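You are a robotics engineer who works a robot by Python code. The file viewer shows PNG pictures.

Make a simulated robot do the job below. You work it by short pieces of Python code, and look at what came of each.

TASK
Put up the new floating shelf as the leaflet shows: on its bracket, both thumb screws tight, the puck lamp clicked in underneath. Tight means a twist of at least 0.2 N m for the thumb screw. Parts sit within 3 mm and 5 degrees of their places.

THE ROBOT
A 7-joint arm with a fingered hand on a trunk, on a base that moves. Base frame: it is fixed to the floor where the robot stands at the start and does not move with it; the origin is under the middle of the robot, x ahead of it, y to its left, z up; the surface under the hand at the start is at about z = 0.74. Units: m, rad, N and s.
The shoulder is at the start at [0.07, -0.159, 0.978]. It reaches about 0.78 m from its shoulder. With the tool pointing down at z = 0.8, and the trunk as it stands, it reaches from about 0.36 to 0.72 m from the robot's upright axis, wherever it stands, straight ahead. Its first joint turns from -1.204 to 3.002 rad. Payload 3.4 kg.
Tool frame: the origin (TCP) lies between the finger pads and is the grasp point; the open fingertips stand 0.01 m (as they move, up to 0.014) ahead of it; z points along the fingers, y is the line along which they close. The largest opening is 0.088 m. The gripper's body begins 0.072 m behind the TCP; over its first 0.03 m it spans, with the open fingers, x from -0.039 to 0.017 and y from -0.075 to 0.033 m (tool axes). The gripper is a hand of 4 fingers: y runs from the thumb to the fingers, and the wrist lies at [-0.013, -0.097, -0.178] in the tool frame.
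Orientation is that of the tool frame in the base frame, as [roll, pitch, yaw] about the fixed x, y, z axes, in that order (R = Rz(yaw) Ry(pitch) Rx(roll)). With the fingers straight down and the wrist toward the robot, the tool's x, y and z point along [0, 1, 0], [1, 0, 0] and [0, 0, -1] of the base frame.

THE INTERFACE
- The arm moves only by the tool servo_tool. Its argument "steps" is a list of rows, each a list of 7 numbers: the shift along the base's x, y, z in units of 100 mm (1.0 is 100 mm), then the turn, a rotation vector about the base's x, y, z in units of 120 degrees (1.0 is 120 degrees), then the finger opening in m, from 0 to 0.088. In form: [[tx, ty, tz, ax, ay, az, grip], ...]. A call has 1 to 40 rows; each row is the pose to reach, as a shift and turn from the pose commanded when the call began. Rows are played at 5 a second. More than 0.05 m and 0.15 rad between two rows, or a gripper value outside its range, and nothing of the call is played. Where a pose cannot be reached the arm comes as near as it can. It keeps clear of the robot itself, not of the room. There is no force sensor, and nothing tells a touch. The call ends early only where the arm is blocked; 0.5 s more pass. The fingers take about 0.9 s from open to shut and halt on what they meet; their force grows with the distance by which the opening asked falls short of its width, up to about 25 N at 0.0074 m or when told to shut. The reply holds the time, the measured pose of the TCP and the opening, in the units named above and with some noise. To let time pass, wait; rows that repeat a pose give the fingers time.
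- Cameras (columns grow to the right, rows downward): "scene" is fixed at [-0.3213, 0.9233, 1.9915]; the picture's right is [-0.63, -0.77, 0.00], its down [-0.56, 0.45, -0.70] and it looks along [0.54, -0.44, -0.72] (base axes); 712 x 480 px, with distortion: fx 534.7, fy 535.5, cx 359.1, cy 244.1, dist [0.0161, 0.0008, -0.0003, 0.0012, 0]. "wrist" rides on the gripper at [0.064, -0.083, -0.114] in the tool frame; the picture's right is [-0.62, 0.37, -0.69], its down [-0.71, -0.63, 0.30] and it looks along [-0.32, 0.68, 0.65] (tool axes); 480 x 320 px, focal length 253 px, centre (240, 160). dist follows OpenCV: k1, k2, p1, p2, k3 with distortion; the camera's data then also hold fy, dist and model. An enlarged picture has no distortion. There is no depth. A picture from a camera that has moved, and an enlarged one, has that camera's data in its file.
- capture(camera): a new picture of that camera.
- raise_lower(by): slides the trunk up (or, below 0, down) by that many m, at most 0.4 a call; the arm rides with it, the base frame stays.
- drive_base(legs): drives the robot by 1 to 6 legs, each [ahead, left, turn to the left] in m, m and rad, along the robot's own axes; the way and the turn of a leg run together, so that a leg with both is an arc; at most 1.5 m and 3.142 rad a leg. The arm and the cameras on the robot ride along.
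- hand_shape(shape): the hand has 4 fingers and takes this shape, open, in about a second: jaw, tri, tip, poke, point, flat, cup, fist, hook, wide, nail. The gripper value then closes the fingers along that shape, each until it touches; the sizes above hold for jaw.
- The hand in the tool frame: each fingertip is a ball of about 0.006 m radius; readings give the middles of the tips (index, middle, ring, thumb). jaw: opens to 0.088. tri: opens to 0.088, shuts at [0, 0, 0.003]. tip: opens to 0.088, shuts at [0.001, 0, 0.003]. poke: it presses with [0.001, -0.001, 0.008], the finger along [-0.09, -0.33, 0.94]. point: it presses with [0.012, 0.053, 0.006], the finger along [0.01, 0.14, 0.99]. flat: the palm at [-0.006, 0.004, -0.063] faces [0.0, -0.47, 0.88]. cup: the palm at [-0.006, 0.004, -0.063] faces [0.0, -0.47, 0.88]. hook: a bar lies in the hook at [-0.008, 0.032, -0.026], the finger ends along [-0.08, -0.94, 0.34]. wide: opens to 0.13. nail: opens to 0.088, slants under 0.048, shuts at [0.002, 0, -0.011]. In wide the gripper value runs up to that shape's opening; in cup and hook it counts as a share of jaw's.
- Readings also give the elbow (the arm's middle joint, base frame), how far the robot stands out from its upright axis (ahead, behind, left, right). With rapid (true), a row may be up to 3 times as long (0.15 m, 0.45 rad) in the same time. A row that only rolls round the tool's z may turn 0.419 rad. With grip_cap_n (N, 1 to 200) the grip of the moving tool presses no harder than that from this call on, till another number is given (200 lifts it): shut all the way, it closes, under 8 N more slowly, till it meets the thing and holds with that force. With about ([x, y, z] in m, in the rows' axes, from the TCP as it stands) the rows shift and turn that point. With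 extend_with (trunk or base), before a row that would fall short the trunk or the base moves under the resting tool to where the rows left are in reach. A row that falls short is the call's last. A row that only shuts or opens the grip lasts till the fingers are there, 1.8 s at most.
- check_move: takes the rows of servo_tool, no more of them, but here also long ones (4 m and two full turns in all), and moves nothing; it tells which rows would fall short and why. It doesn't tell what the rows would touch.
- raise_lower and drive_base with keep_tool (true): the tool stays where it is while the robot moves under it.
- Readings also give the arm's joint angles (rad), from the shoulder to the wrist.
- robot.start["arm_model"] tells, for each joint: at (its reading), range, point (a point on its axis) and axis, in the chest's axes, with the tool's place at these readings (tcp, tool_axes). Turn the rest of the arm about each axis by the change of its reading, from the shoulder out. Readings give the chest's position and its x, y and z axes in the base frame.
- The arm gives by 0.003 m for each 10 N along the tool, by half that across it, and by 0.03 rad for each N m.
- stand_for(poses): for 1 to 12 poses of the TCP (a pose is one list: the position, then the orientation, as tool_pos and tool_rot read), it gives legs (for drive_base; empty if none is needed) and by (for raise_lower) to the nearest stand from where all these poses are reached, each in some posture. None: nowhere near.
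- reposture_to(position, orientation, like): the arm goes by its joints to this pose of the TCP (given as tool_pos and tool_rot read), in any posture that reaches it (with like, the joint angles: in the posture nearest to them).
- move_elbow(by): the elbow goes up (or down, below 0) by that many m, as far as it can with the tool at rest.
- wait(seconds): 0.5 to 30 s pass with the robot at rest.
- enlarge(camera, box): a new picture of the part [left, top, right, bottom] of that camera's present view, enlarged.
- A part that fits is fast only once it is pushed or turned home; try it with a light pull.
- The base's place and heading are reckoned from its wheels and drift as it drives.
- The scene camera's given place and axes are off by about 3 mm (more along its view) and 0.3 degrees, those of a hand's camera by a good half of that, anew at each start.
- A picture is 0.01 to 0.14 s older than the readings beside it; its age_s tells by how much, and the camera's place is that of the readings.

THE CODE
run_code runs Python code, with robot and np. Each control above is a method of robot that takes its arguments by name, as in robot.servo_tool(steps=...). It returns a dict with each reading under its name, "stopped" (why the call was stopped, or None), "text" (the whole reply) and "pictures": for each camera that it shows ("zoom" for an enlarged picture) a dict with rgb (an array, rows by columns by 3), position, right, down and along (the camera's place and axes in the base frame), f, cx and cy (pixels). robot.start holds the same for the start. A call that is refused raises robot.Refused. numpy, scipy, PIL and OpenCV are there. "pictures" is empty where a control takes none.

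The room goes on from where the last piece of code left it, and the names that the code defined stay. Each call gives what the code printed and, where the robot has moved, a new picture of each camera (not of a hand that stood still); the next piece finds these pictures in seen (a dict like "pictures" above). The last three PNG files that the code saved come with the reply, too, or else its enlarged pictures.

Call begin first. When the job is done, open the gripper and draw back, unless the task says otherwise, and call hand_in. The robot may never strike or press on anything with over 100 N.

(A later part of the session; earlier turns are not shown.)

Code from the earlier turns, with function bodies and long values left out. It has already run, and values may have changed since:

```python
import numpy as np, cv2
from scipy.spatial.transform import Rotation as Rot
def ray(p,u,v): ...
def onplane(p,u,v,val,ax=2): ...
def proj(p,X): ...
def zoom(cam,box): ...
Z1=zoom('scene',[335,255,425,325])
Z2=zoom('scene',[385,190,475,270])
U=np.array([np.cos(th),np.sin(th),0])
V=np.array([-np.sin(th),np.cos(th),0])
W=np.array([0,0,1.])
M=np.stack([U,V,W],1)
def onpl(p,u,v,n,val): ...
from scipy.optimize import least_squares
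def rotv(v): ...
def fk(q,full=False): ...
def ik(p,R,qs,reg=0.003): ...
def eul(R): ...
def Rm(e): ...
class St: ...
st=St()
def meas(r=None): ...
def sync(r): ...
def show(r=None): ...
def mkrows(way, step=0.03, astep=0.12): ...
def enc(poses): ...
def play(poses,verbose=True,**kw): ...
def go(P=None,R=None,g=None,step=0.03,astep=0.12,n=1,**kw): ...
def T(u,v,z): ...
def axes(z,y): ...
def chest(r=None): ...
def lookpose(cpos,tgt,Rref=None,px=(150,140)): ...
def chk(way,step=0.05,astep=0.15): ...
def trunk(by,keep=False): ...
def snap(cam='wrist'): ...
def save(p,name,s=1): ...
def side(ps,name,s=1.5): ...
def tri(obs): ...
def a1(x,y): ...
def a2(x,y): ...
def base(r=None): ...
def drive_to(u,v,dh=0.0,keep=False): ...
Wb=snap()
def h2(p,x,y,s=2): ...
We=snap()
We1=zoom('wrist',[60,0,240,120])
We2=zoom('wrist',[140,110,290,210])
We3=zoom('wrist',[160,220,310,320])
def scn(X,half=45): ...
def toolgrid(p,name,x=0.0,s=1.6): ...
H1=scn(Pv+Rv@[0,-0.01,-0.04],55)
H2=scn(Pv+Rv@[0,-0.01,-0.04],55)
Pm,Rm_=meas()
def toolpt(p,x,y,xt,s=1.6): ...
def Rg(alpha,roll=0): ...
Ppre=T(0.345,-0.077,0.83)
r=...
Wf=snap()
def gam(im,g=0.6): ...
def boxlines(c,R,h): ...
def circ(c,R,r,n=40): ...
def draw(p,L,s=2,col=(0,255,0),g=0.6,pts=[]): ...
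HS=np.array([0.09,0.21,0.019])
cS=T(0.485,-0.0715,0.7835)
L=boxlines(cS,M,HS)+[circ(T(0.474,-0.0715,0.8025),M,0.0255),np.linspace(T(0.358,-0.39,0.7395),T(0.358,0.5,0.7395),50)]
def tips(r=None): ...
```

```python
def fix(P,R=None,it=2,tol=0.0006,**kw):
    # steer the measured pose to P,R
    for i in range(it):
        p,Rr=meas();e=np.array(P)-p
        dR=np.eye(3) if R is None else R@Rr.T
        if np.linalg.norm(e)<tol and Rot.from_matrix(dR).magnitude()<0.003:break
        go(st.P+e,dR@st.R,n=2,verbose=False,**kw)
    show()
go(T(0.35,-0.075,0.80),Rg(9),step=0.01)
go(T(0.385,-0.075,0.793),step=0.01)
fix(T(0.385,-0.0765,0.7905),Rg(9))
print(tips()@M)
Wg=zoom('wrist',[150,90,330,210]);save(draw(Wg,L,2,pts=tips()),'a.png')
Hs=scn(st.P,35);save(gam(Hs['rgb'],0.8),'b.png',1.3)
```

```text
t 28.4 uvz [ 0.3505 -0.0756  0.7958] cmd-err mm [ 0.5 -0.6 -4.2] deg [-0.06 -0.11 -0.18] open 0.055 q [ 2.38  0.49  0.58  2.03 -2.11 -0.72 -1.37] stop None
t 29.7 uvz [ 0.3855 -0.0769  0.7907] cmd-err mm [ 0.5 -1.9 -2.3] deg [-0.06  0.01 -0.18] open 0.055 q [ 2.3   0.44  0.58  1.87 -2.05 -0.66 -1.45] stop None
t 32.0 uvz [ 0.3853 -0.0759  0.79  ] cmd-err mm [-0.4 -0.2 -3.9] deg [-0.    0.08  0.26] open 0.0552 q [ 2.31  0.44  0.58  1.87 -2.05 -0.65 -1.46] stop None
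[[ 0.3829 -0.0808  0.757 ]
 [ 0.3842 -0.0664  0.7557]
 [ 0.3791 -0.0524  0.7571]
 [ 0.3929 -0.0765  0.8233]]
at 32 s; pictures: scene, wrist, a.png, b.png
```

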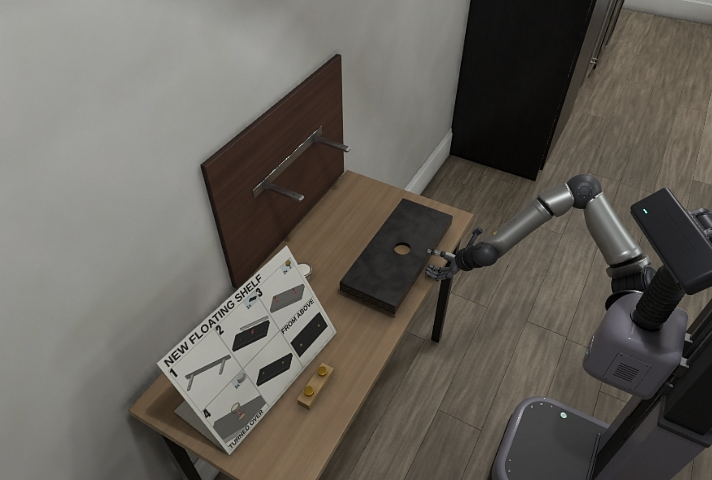

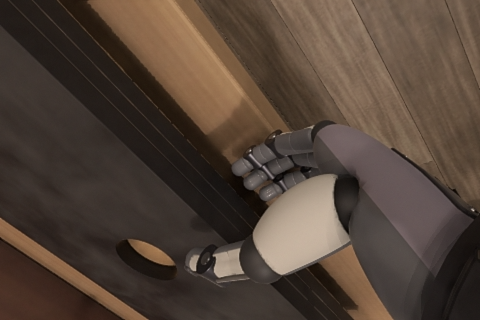

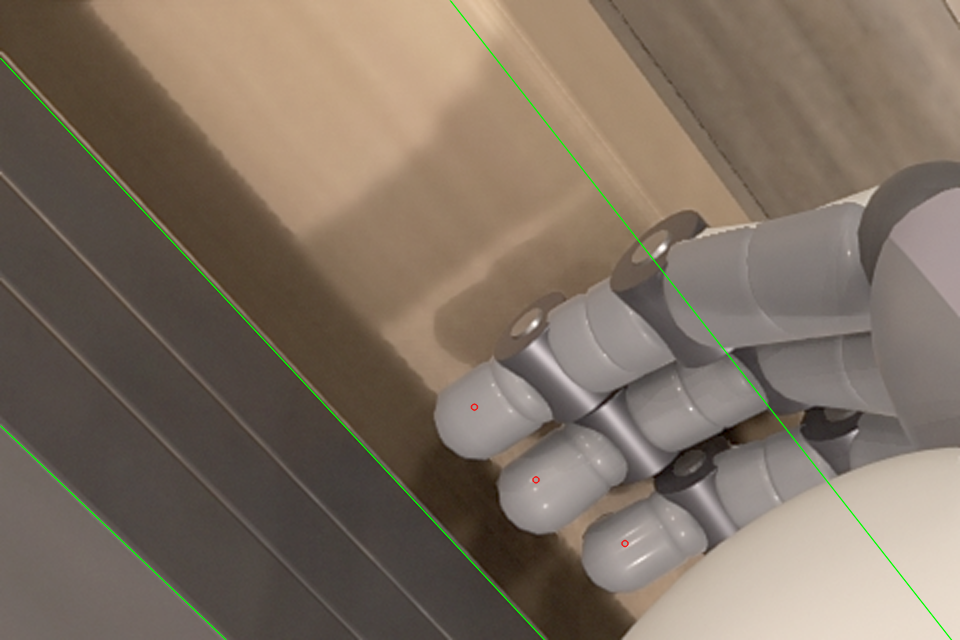

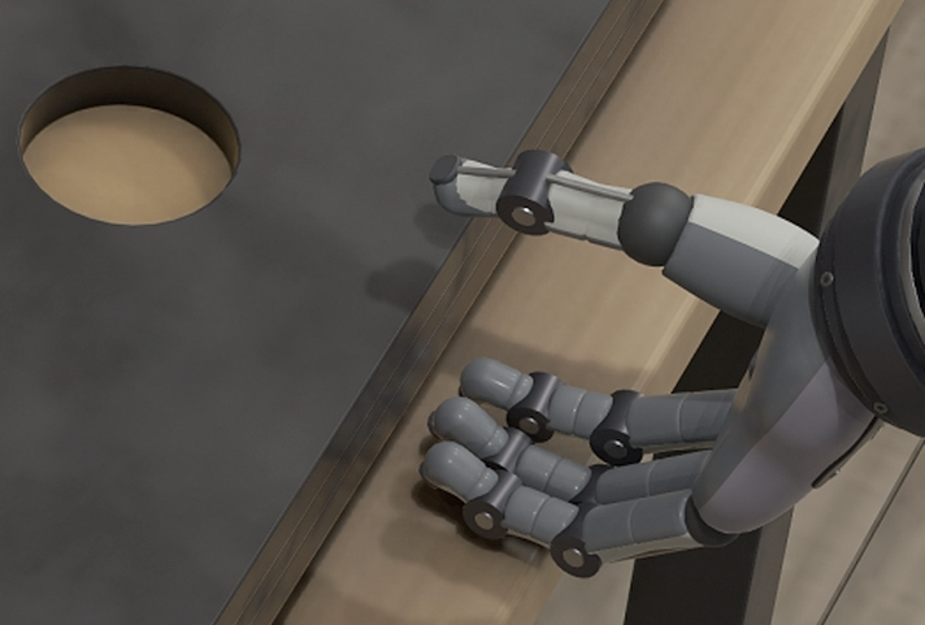

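```python
Zref=zoom('scene',[335,255,425,325])
def corner(p,xy,w=14):
    g=cv2.cvtColor(Zref['rgb'],cv2.COLOR_RGB2GRAY).astype(np.float32);h=cv2.cvtColor(p['rgb'],cv2.COLOR_RGB2GRAY).astype(np.float32)
    t=g[xy[1]-w:xy[1]+w,xy[0]-w:xy[0]+w];m=cv2.matchTemplate(h[xy[1]-60:xy[1]+60,xy[0]-60:xy[0]+60],t,cv2.TM_SQDIFF)
    j=np.unravel_index(m.argmin(),m.shape);return j[1]-60+w,j[0]-60+w
for du in (0.012,0.010,0.010,0.008,0.006):
    go(st.P+du*U,step=0.005)
    z=zoom('scene',[335,255,425,325]);print('   ',st.r['fingertips'],corner(z,(78,185)))
Wg=zoom('wrist',[150,90,330,210]);save(draw(Wg,L,2,pts=tips()),'a.png')
Hs=scn(st.P,35);save(gam(Hs['rgb'],0.8),'b.png',1.3)
```

```text
t 33.1 uvz [ 0.3964 -0.0749  0.7913] cmd-err mm [-1.4  0.7 -2.6] deg [-0.    0.08  0.2 ] open 0.0552 q [ 2.29  0.42  0.58  1.82 -2.01 -0.63 -1.49] stop None
    [[0.005, 0.033, 0.0028], [-0.0094, 0.0341, 0.0043], [-0.0234, 0.0335, -0.001], [0.0006, -0.0341, 0.0023]] (np.int64(0), np.int64(0))
t 33.9 uvz [ 0.4064 -0.0761  0.7898] cmd-err mm [-1.4 -0.4 -4.1] deg [ 0.    0.14 -0.03] open 0.0552 q [ 2.27  0.4   0.58  1.77 -1.98 -0.61 -1.52] stop None
    [[0.005, 0.033, 0.0028], [-0.0094, 0.0341, 0.0043], [-0.0234, 0.0335, -0.001], [0.0006, -0.0341, 0.0023]] (np.int64(0), np.int64(0))
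t 35.0 uvz [ 0.4161 -0.075   0.7916] cmd-err mm [-1.7  0.6 -2.3] deg [ 0.    0.25 -0.03] open 0.0552 q [ 2.25  0.4   0.6   1.72 -1.95 -0.61 -1.58] stop None
    [[0.005, 0.033, 0.0028], [-0.0094, 0.0341, 0.0043], [-0.0234, 0.0335, -0.001], [0.0006, -0.0341, 0.0023]] (np.int64(0), np.int64(0))
t 35.8 uvz [ 0.4246 -0.076   0.7914] cmd-err mm [-1.1 -0.4 -2.5] deg [0.   0.14 0.08] open 0.0552 q [ 2.24  0.39  0.6   1.68 -1.92 -0.59 -1.61] stop None
    [[0.005, 0.033, 0.0028], [-0.0094, 0.0341, 0.0043], [-0.0234, 0.0335, -0.001], [0.0006, -0.0341, 0.0023]] (np.int64(0), np.int64(0))
t 36.7 uvz [ 0.4303 -0.0762  0.7927] cmd-err mm [-1.5 -0.6 -1.2] deg [0.06 0.19 0.03] open 0.0552 q [ 2.22  0.38  0.59  1.65 -1.9  -0.58 -1.63] stop None
    [[0.005, 0.033, 0.0028], [-0.0094, 0.0341, 0.0043], [-0.0234, 0.0335, -0.001], [0.0006, -0.0341, 0.0023]] (np.int64(0), np.int64(0))
at 37 s; pictures: scene, wrist, a.png, b.png
```

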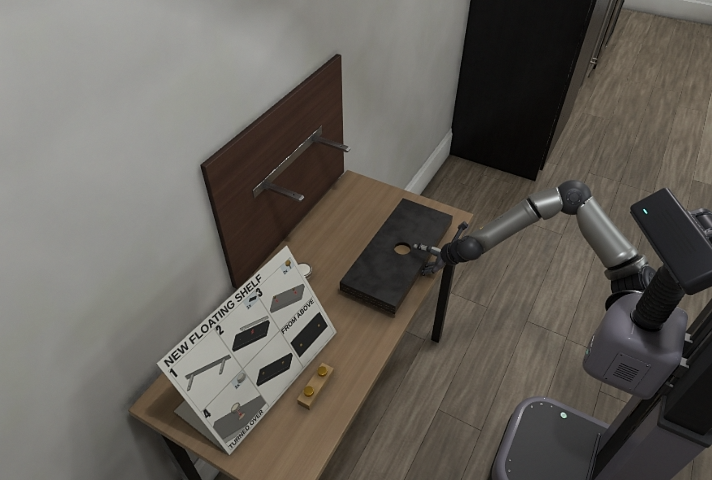

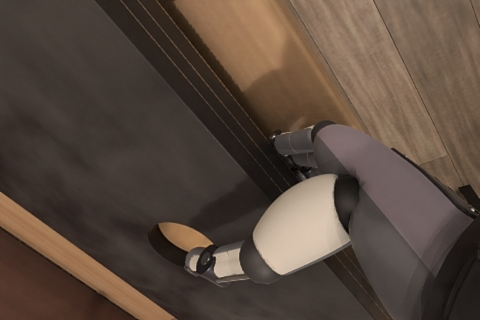

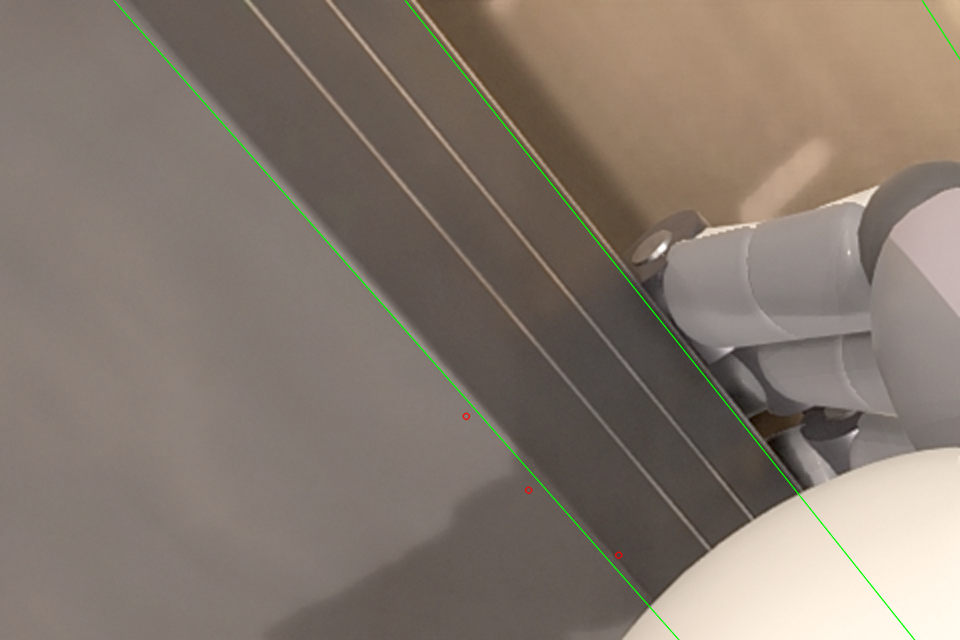

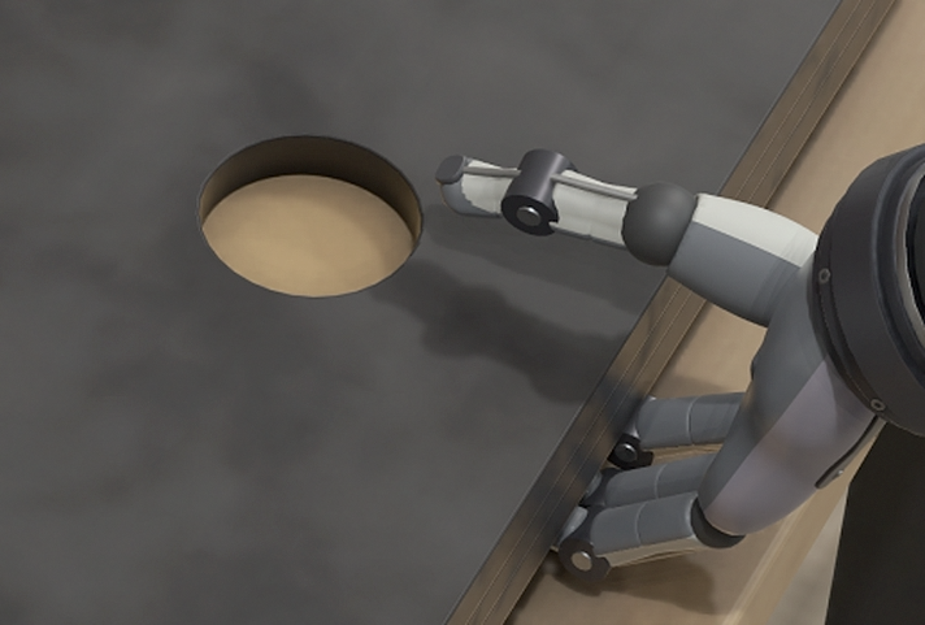

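```python
for du in (0.003,0.003,0.003,0.003,0.003):
    go(st.P+du*U,step=0.005)
    z=zoom('scene',[335,255,425,325]);c=corner(z,(78,185));print('   ',st.r['fingertips'],c)
    if abs(c[0])+abs(c[1])>=2:break
Wg=zoom('wrist',[150,90,330,210]);save(draw(Wg,L,2,pts=tips()),'a.png')
Hs=scn(st.P,35);save(gam(Hs['rgb'],0.8),'b.png',1.3)
```

```text
t 37.4 uvz [ 0.4341 -0.0755  0.7905] cmd-err mm [-0.6  0.1 -3.4] deg [0.   0.14 0.03] open 0.0569 q [ 2.22  0.37  0.59  1.64 -1.89 -0.58 -1.64] stop None
    [[0.0047, 0.0365, 0.0045], [-0.0094, 0.0341, 0.0043], [-0.0234, 0.0335, -0.001], [0.0006, -0.0341, 0.0023]] (np.int64(0), np.int64(0))
t 38.0 uvz [ 0.4346 -0.0759  0.7899] cmd-err mm [-3.2 -0.3 -4. ] deg [0.06 0.19 0.26] open 0.0565 q [ 2.21  0.37  0.59  1.63 -1.88 -0.58 -1.65] stop None
    [[0.0051, 0.0342, 0.0032], [-0.0094, 0.0341, 0.0043], [-0.0234, 0.0335, -0.001], [-0.0003, -0.0348, 0.0036]] (np.int64(-1), np.int64(0))
t 38.7 uvz [ 0.4392 -0.0751  0.7903] cmd-err mm [-1.5  0.5 -3.6] deg [0.06 0.19 0.26] open 0.0557 q [ 2.21  0.36  0.59  1.61 -1.86 -0.57 -1.66] stop None
    [[0.0044, 0.0334, 0.0024], [-0.0094, 0.0341, 0.0043], [-0.0234, 0.0335, -0.001], [-0.0003, -0.0348, 0.0036]] (np.int64(-9), np.int64(-2))
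at 39 s; pictures: scene, wrist, a.png, b.png
```

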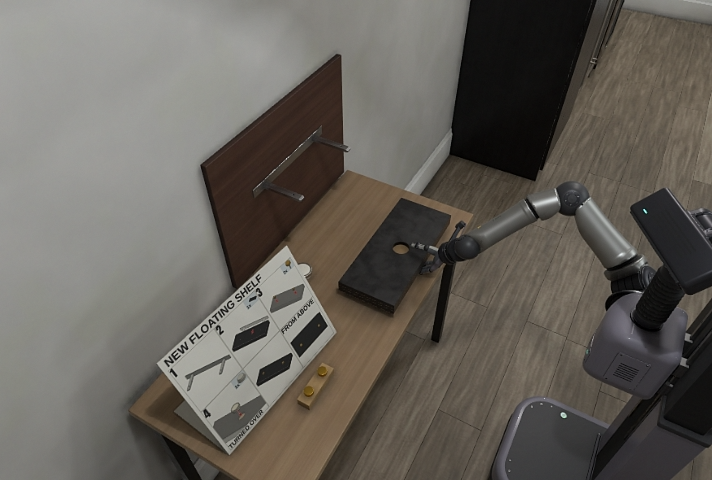

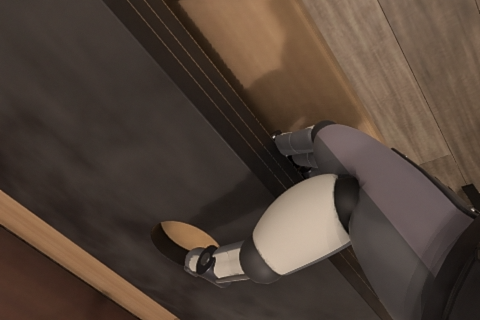

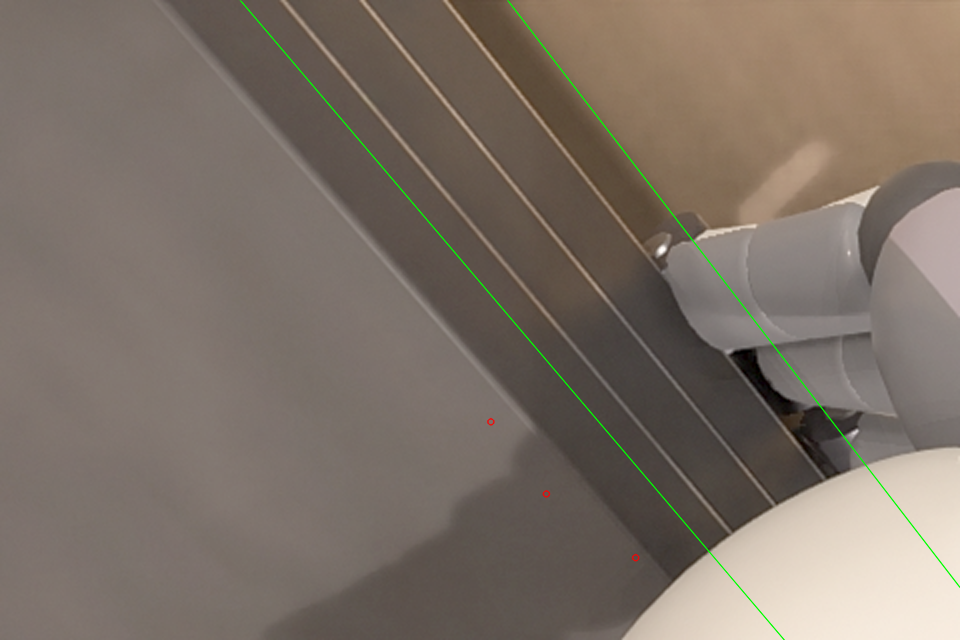

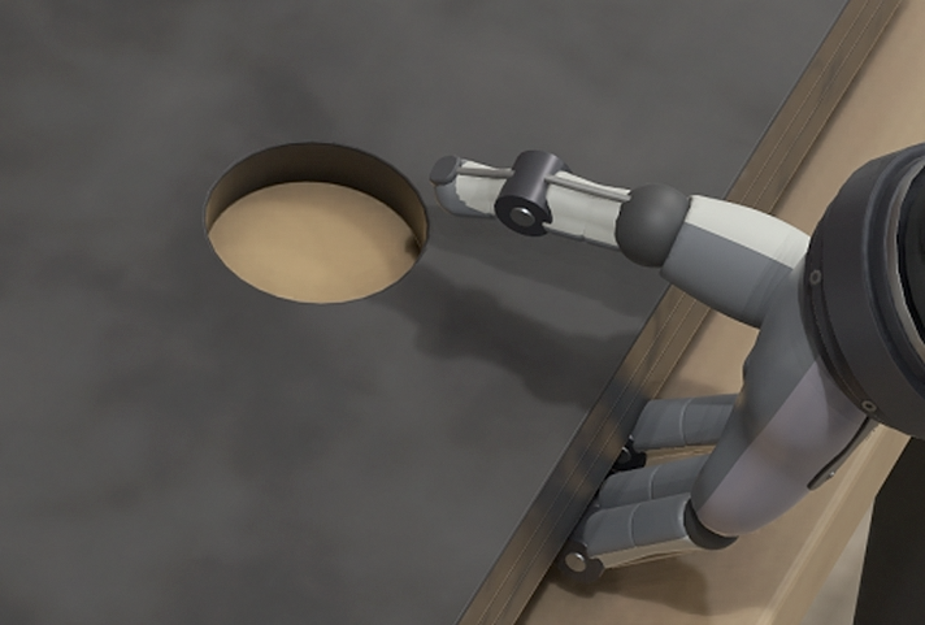

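```python
def about(c,dR,shift=np.zeros(3),P=None,R=None):
    P=st.P if P is None else P;R=st.R if R is None else R
    return c+dR@(P-c)+shift,dR@R
c=st.P+st.R@[0,0.028,0.003]
P,R=about(c,rotv(-V*np.radians(9)),0.0065*W)
go(P,R,n=5)
print(st.r['fingertips'])
go(g=0.0,n=6)
go(n=3)
print(st.r['fingertips'])
Hs=scn(st.P,35);save(gam(Hs['rgb'],0.8),'b.png',1.3)
```

```text
t 40.2 uvz [ 0.4357 -0.0758  0.7973] cmd-err mm [-0.6 -0.2 -3. ] deg [0.14 0.31 0.07] open 0.0571 q [ 2.18  0.42  0.61  1.71 -2.29 -0.64 -1.31] stop None
[[0.0047, 0.0353, 0.0035], [-0.0091, 0.0356, 0.0026], [-0.0224, 0.0357, 0.0003], [-0.0003, -0.0348, 0.0036]]
t 43.2 uvz [ 0.4371 -0.0769  0.797 ] cmd-err mm [ 0.8 -1.2 -3.3] deg [-0.09  0.2   0.13] open 0.0366 q [ 2.18  0.42  0.61  1.71 -2.3  -0.64 -1.31] stop None
t 43.9 uvz [ 0.4371 -0.0769  0.797 ] cmd-err mm [ 0.8 -1.2 -3.3] deg [-0.09  0.31  0.02] open 0.0366 q [ 2.18  0.42  0.61  1.71 -2.3  -0.64 -1.31] stop None
[[0.0053, 0.0302, 0.0027], [-0.0099, 0.0305, 0.0048], [-0.023, 0.0311, -0.0001], [0.0007, -0.0137, 0.0018]]
at 44 s; pictures: scene, wrist, b.png
```

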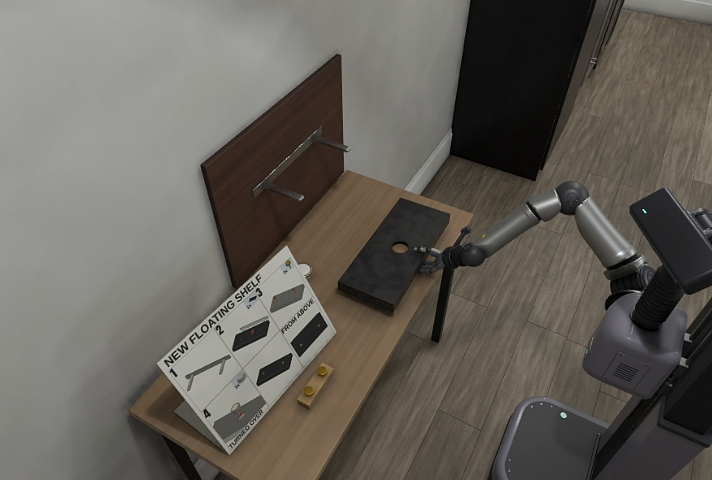

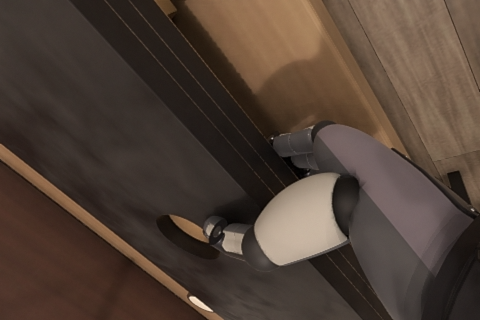

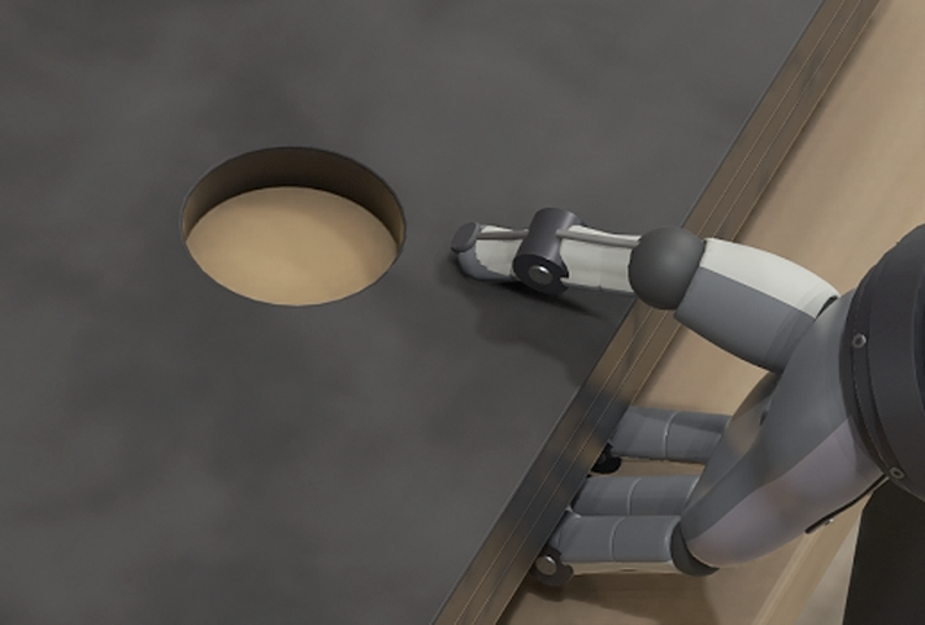

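```python
Wh0=snap()
go(st.P+0.012*W,step=0.003);print(st.r['fingertips'])
Wh1=snap()
go(st.P+0.013*W,step=0.003);print(st.r['fingertips'])
Wh2=snap()
side([gam(Wh0['rgb']),gam(Wh1['rgb']),gam(Wh2['rgb'])],'a.png',1.3)
Zs=zoom('scene',[320,180,480,325]);save(gam(Zs['rgb'],0.8),'b.png',1.5)
```

```text
t 45.1 uvz [ 0.4377 -0.0771  0.806 ] cmd-err mm [ 1.4 -1.4 -6.3] deg [-0.14  0.83  0.13] open 0.0353 q [ 2.22  0.4   0.6   1.7  -2.22 -0.63 -1.36] stop None
[[0.0053, 0.0302, 0.0027], [-0.0091, 0.0315, 0.0033], [-0.023, 0.0311, -0.0001], [0.0015, -0.015, 0.001]]
t 46.6 uvz [ 0.4378 -0.0776  0.8203] cmd-err mm [ 1.5 -1.9 -5. ] deg [-0.09  1.06  0.19] open 0.0351 q [ 2.26  0.4   0.6   1.71 -2.16 -0.61 -1.41] stop None
[[0.0053, 0.0302, 0.0027], [-0.0091, 0.0315, 0.0033], [-0.023, 0.0311, -0.0001], [0.001, -0.0149, 0.002]]
at 47 s; pictures: scene, wrist, a.png, b.png
```

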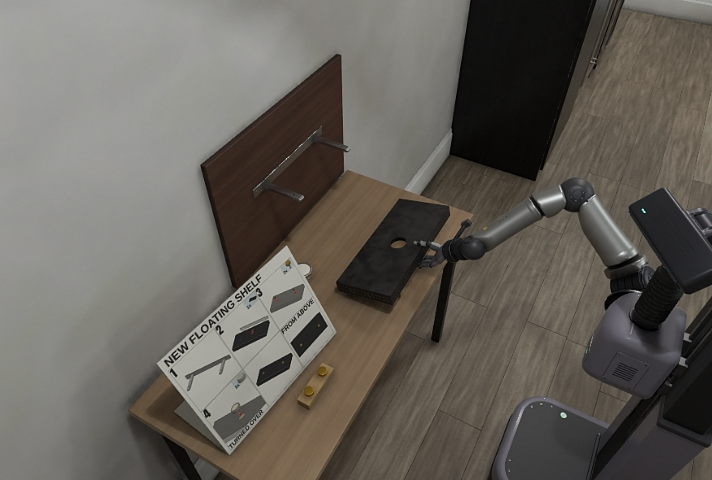

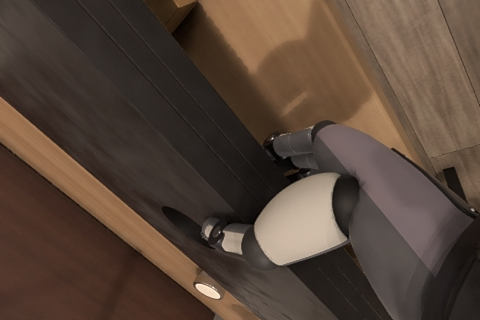

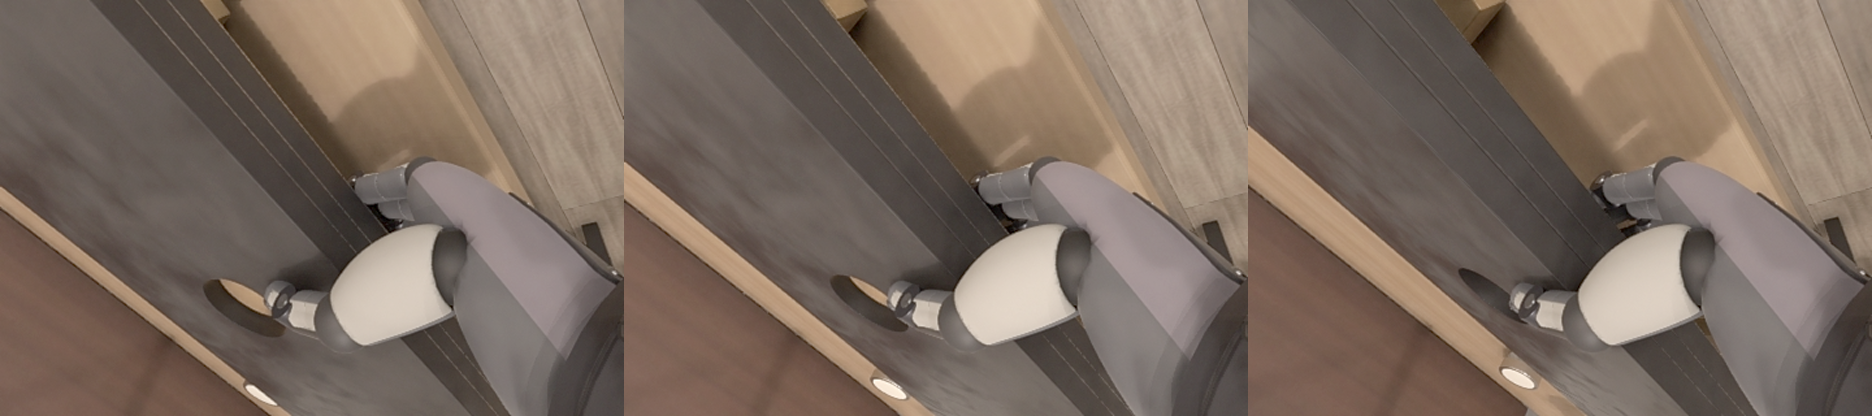

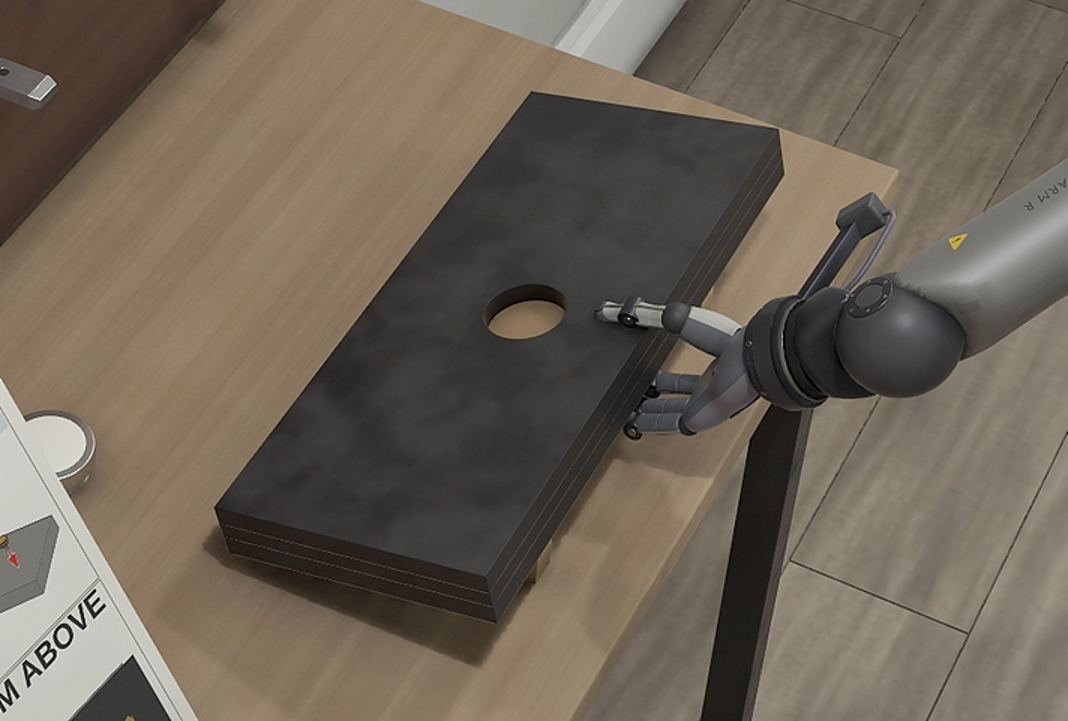

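```python
ims=[]
for k in range(3):
    go(st.P+0.008*W,step=0.003);print(st.r['fingertips'])
    ims.append(gam(snap()['rgb']))
side(ims,'a.png',1.3)
Zs=zoom('scene',[320,180,480,325]);save(gam(Zs['rgb'],0.8),'b.png',1.5)
```

```text
t 48.6 uvz [ 0.4359 -0.0751  0.8314] cmd-err mm [-0.4  0.6 -1.9] deg [-0.14  1.4   0.13] open 0.0355 q [ 2.29  0.39  0.59  1.71 -2.1  -0.61 -1.44] stop None
[[0.0047, 0.0308, 0.0029], [-0.0092, 0.032, 0.0027], [-0.023, 0.0311, -0.0001], [0.001, -0.0149, 0.002]]
t 49.7 uvz [ 0.4353 -0.078   0.8381] cmd-err mm [-1.1 -2.4 -3.2] deg [-0.08  1.57 -0.1 ] open 0.0363 q [ 2.31  0.41  0.6   1.71 -2.06 -0.62 -1.49] stop None
[[0.0045, 0.0318, 0.0029], [-0.0092, 0.032, 0.0027], [-0.0229, 0.0316, -0.0002], [0.001, -0.0149, 0.002]]
t 51.3 uvz [ 0.4355 -0.0763  0.8477] cmd-err mm [-0.8 -0.7 -1.6] deg [-0.09 -0.09  0.19] open 0.0364 q [ 2.32  0.41  0.61  1.73 -2.1  -0.62 -1.46] stop None
[[0.0045, 0.0318, 0.0029], [-0.0107, 0.0324, 0.0033], [-0.0229, 0.0316, -0.0002], [0.001, -0.0149, 0.002]]
at 51 s; pictures: scene, wrist, a.png, b.png
```

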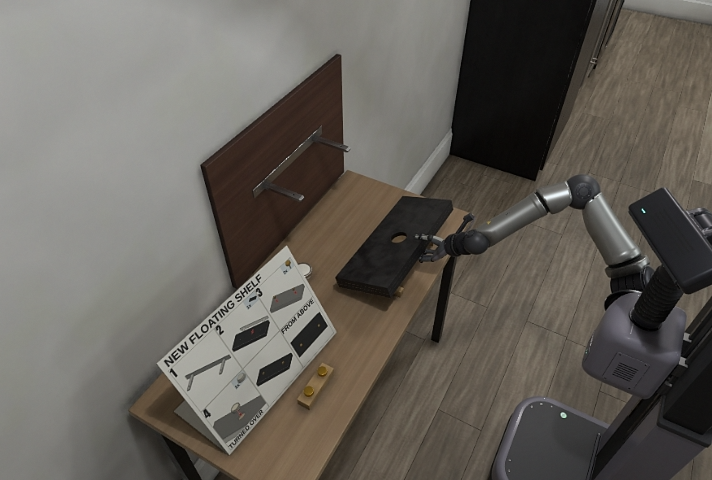

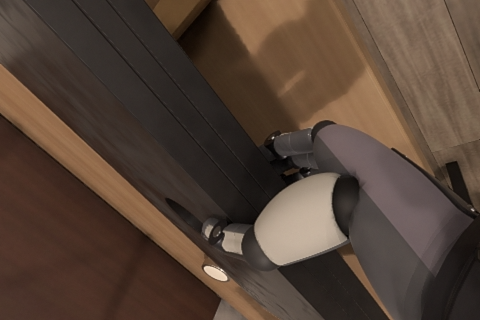

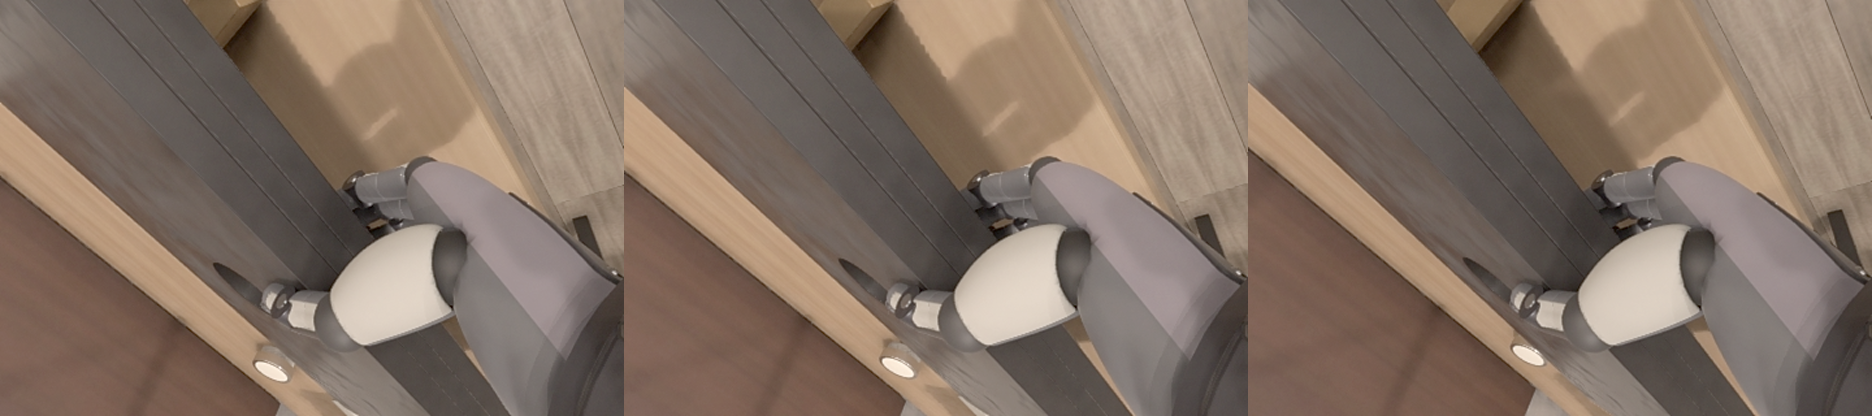

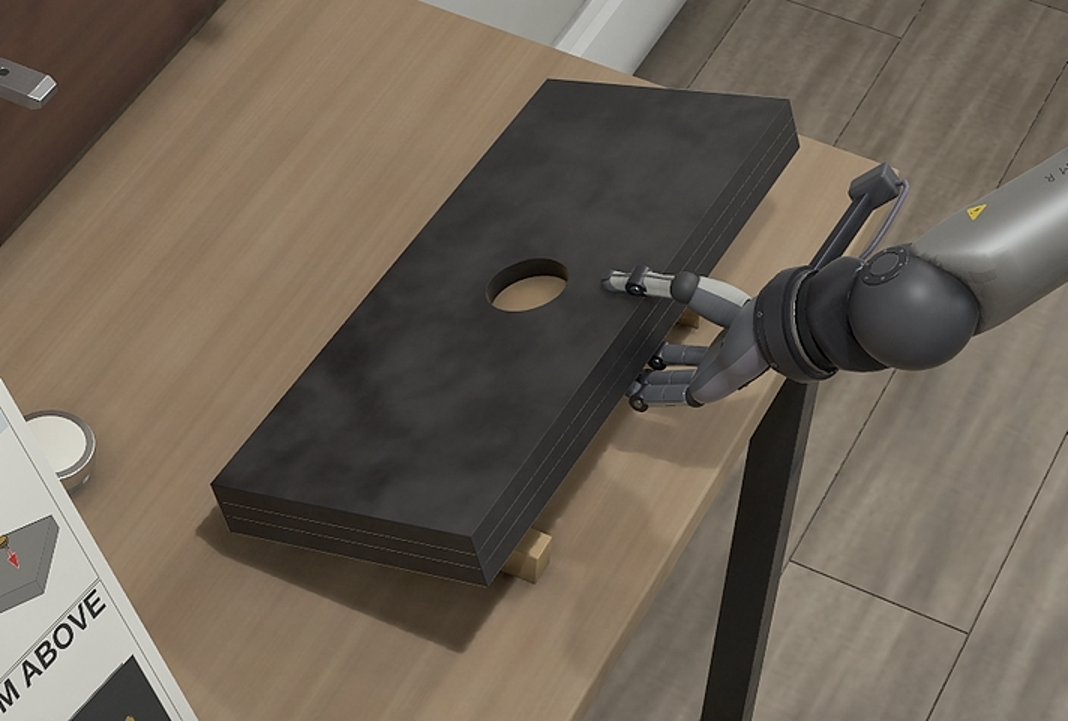

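```python
from scipy.ndimage import map_coordinates, gaussian_filter
def pnp(obs,c0,R0):
    # obs: (pic,x,y,modelpoint)
    def f(x):
        R=rotv(x[3:])@R0;c=c0+x[:3]
        return np.concatenate([proj(p,c+R@np.array(m))-[u,v] for p,u,v,m in obs])
    s=least_squares(f,np.zeros(6));return c0+s.x[:3],rotv(s.x[3:])@R0,s.fun
def rep(c,R,n=''):
    print(n,'c',c@M,'rot uvz deg',np.degrees(Rot.from_matrix(M.T@R).as_rotvec()).round(2))
a,b,h=HS
obs=[(*h2(Zs,x,y,1.5),m) for x,y,m in [(211,485,(a,b,h)),(472,537,(-a,b,h)),(790,99,(-a,-b,h)),(548,79,(a,-b,h)),(486,586,(-a,b,-h)),(800,146,(-a,-b,-h)),(228,530,(a,b,-h))]]
c,R,e=pnp(obs,cS,M);rep(c,R);print(e.round(1))
print('far bottom',(c+R@[a,b,-h])@M,(c+R@[a,-b,-h])@M,(c+R@[a-.025,0,-h])@M)
obs0=[(Z1,78,185,(a,b,h)),(Z1,461,352,(-a,b,h)),(Z2,493,155,(-a,-b,h)),(Z2,193,47,(a,-b,h)),(Z1,458,408,(-a,b,-h))]
c0_,R0_,e=pnp(obs0,cS,M);rep(c0_,R0_,'start');print(e.round(1))
```

```text
c [ 0.4952 -0.0803  0.8221] rot uvz deg [ 0.45 18.96 -2.24]
[-0.6 -1.1 -1.1 -0.5 -0.2 -0.2 -0.4 -0.6  0.9  0.6  0.2  0.8  1.1  0.9]
far bottom [0.5825 0.1265 0.7752] [ 0.5658 -0.2932  0.7746] [ 0.5505 -0.0824  0.783 ]
start c [ 0.4865 -0.0805  0.7841] rot uvz deg [-0.19 -0.2  -0.29]
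[ 0.1 -0.   0.8 -0.   0.  -0.4  0.1  0.3 -0.9  0.1]
at 51 s; pictures: none, as the robot has not moved
```

```python
Wk0=snap()
go(st.P+0.02*W,Rg(-18),step=0.005,astep=0.03)
print(st.r['fingertips'])
Wk1=snap()
side([gam(Wk0['rgb']),gam(Wk1['rgb'])],'a.png',1.5)
print(st.r['trunk travel left (down, up)'])
```

```text
t 54.1 uvz [ 0.4371 -0.0763  0.8684] cmd-err mm [ 0.7 -0.6 -0.9] deg [ 0.    0.19 -0.12] open 0.0369 q [ 2.21  0.5   0.68  1.82 -2.72 -0.85 -1.06] stop None
[[0.0048, 0.0325, 0.0027], [-0.0107, 0.0324, 0.0033], [-0.0229, 0.0316, -0.0002], [0.0012, -0.0146, 0.0015]]
[-0.55, 0.29]
at 54 s; pictures: scene, wrist, a.png
```

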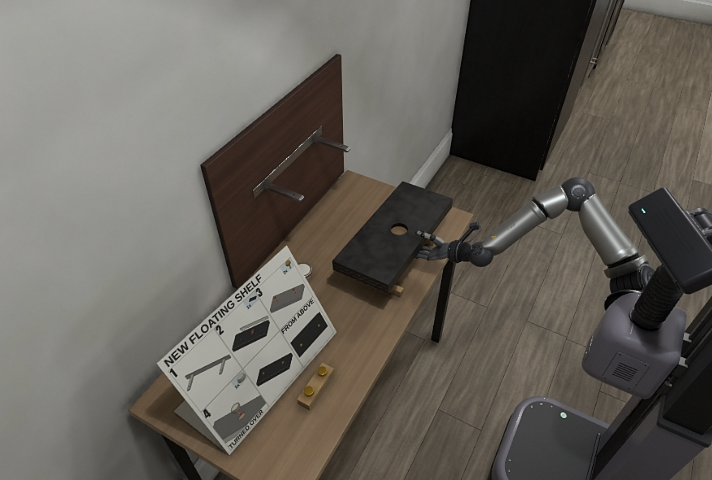

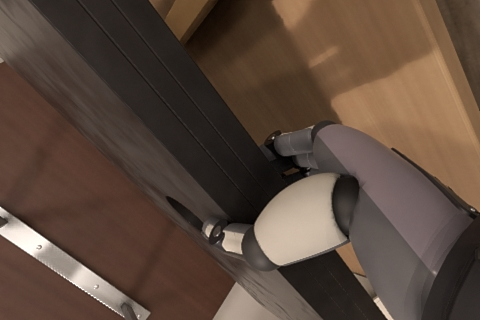

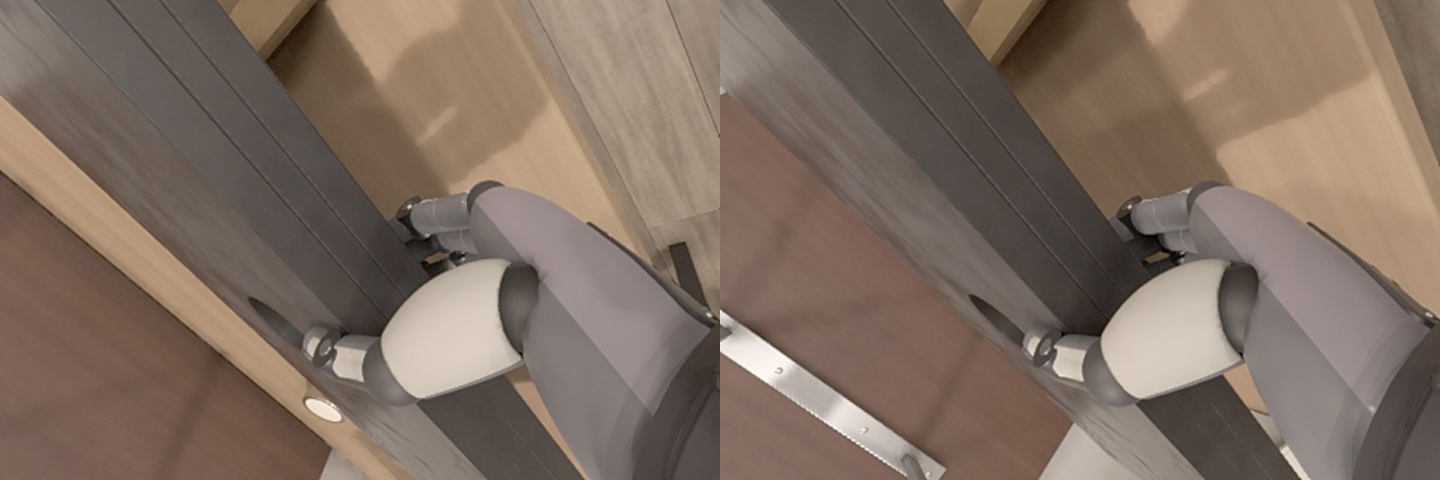

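```python
Ps,Rs=st.P.copy(),st.R.copy()
trunk(0.22)
print(st.r['fingertips'])
Zs=zoom('scene',[290,120,470,280]);save(gam(Zs['rgb'],0.8),'b.png',1.5)
```

```text
t 57.4 uvz [ 0.4383 -0.0755  1.0868] cmd-err mm [0. 0. 0.] deg [0. 0. 0.] open 0.0369 q [ 2.21  0.5   0.68  1.82 -2.72 -0.85 -1.06] stop None
[[0.0048, 0.0325, 0.0027], [-0.0107, 0.0324, 0.0033], [-0.0229, 0.0316, -0.0002], [0.0012, -0.0146, 0.0015]]
at 57 s; pictures: scene, wrist, b.png
```

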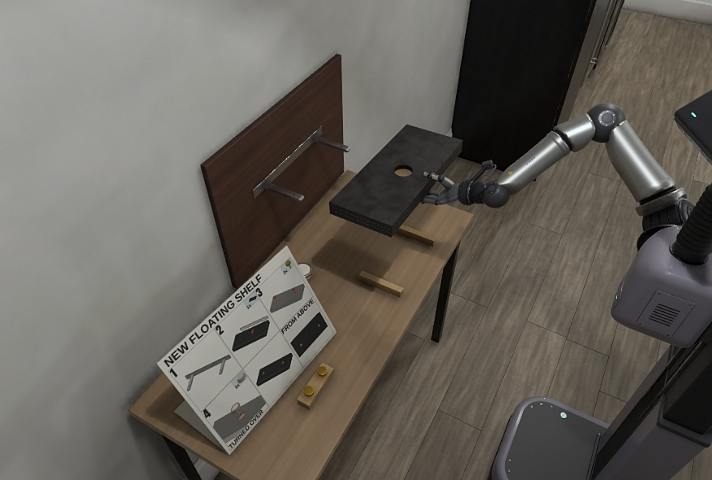

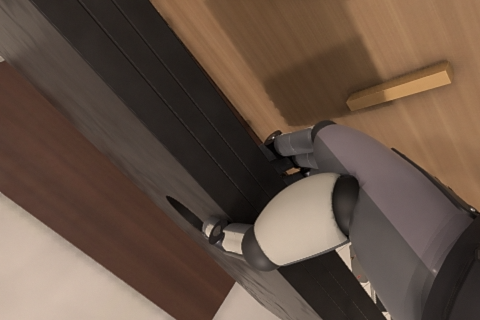

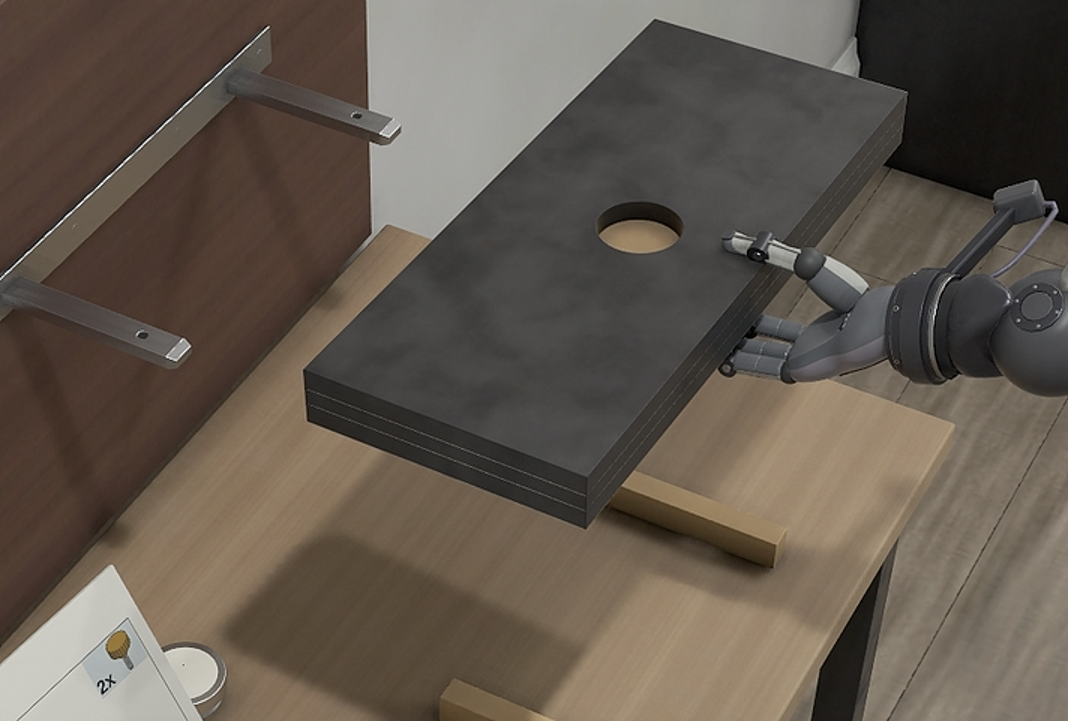

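```python
def box_samples(p,c,R,h=HS,n=50,recess=True):
    cam=R.T@(p['position']-c);pts=[];tan=[]
    for a in range(3):
        b,d=(a+1)%3,(a+2)%3
        for s1 in(-1,1):
            for s2 in(-1,1):
                if cam[b]*s1>h[b] or cam[d]*s2>h[d]:
                    k=max(8,int(n*h[a]/0.21))
                    for t in np.linspace(-h[a]+.002,h[a]-.002,k):
                        q=np.zeros(3);q[b]=s1*h[b];q[d]=s2*h[d];q[a]=t;e=np.zeros(3);e[a]=1;pts.append(q);tan.append(e)
    return np.array(pts),np.array(tan)
def efit(pics,c,R,sampler=box_samples,ranges=(12,6,3,2),verbose=True,prior=1e-3):
    G=[np.stack([gaussian_filter(np.sqrt(p['rgb'][...,k].astype(float)+4),0.9) for k in range(3)]) for p in pics]
    for rg in ranges:
        data=[]
        for p,g in zip(pics,G):
            m,t=sampler(p,c,R)
            if len(m)==0: continue
            X=c+m@R.T;ok=(X-p['position'])@p['along']>0.03;m,t,X=m[ok],t[ok],X[ok]
            q=proj(p,X);d=proj(p,X+1e-4*t@R.T)-q;d/=np.linalg.norm(d,axis=1)[:,None];nn=np.stack([-d[:,1],d[:,0]],1)
            H,Wd_=g.shape[1:];ok=(q[:,0]>rg+2)&(q[:,0]<Wd_-rg-3)&(q[:,1]>rg+2)&(q[:,1]<H-rg-3)
            if 'mask' in p:
                qi=np.clip(q.round().astype(int),0,[Wd_-1,H-1]);ok&=~p['mask'][qi[:,1],qi[:,0]]
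            m,q,nn,d=m[ok],q[ok],nn[ok],d[ok]
            if len(m)==0: continue
            s=np.arange(-rg-1,rg+1.01,0.25);pr=0
            for o in(-2,-1,0,1,2):
                xy=q[:,None]+nn[:,None]*s[None,:,None]+o*d[:,None]
                pr=pr+np.stack([map_coordinates(gg,[xy[...,1],xy[...,0]],order=1,mode='nearest') for gg in g])/5
            gr=np.linalg.norm(pr[...,8:]-pr[...,:-8],axis=0);ss=s[4:-4]
            j=gr.argmax(1);mx=gr.max(1);ok=(mx>0.3)&(j>0)&(j<len(ss)-1)
            data.append((p,m[ok],q[ok]+nn[ok]*ss[j[ok]][:,None],nn[ok],np.minimum(mx[ok]/1.5,1)))
        def f(x):
            R2=rotv(x[3:])@R;c2=c+x[:3]
            return np.concatenate([((proj(p,c2+m@R2.T)-q)*nn).sum(1)*w for p,m,q,nn,w in data]+[x*prior])
        s=least_squares(f,np.zeros(6),loss='cauchy',f_scale=max(0.4,rg/6),x_scale=[1e-3]*3+[1e-2]*3)
        c=c+s.x[:3];R=rotv(s.x[3:])@R
    if verbose: print('  fit n',len(s.fun),'med',np.median(np.abs(s.fun)).round(2),'in',np.mean(np.abs(s.fun)<1).round(2))
    return c,R
def vis_lines(p,c,R):
    m,t=box_samples(p,c,R);return c+m@R.T
def dots(p,X,s=1.5,g=0.8):
    im=cv2.resize(gam(p['rgb'],g),None,fx=s,fy=s,interpolation=cv2.INTER_CUBIC).copy()
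    X=X[(X-p['position'])@p['along']>0.02]
    for q in (proj(p,X)+.5)*s-.5: cv2.circle(im,tuple(np.round(q*16).astype(int).tolist()),16,(0,255,0),-1,cv2.LINE_AA,4)
    return im
obs=[(*h2(Zs,x,y,1.5),m) for x,y,m in [(303,370,(a,b,h)),(587,477,(-a,b,h)),(907,92,(-a,-b,h)),(655,19,(a,-b,h)),(586,528,(-a,b,-h)),(307,421,(a,b,-h))]]
c,R,e=pnp(obs,cS+0.3*W,M);rep(c,R)
c,R=efit([Zs],c,R);rep(c,R);save(dots(Zs,vis_lines(Zs,c,R)),'a.png')
c0_,R0_=efit([Z1,Z2],c0_,R0_);rep(c0_,R0_,'start')
Pm,Rm_=meas();print('in tool',Rm_.T@(c-Pm))
cH,RH=c,R
```

```text
c [ 0.5016 -0.0791  1.0785] rot uvz deg [ 1.17  2.35 -2.54]
  fit n 235 med 0.02 in 0.99
 c [ 0.5016 -0.0785  1.0791] rot uvz deg [ 1.13  2.17 -2.5 ]
  fit n 190 med 0.17 in 0.97
start c [ 0.4802 -0.0677  0.7988] rot uvz deg [ 0.54 -0.68 -0.01]
in tool [0.003  0.0266 0.0579]
at 57 s; pictures: a.png
```

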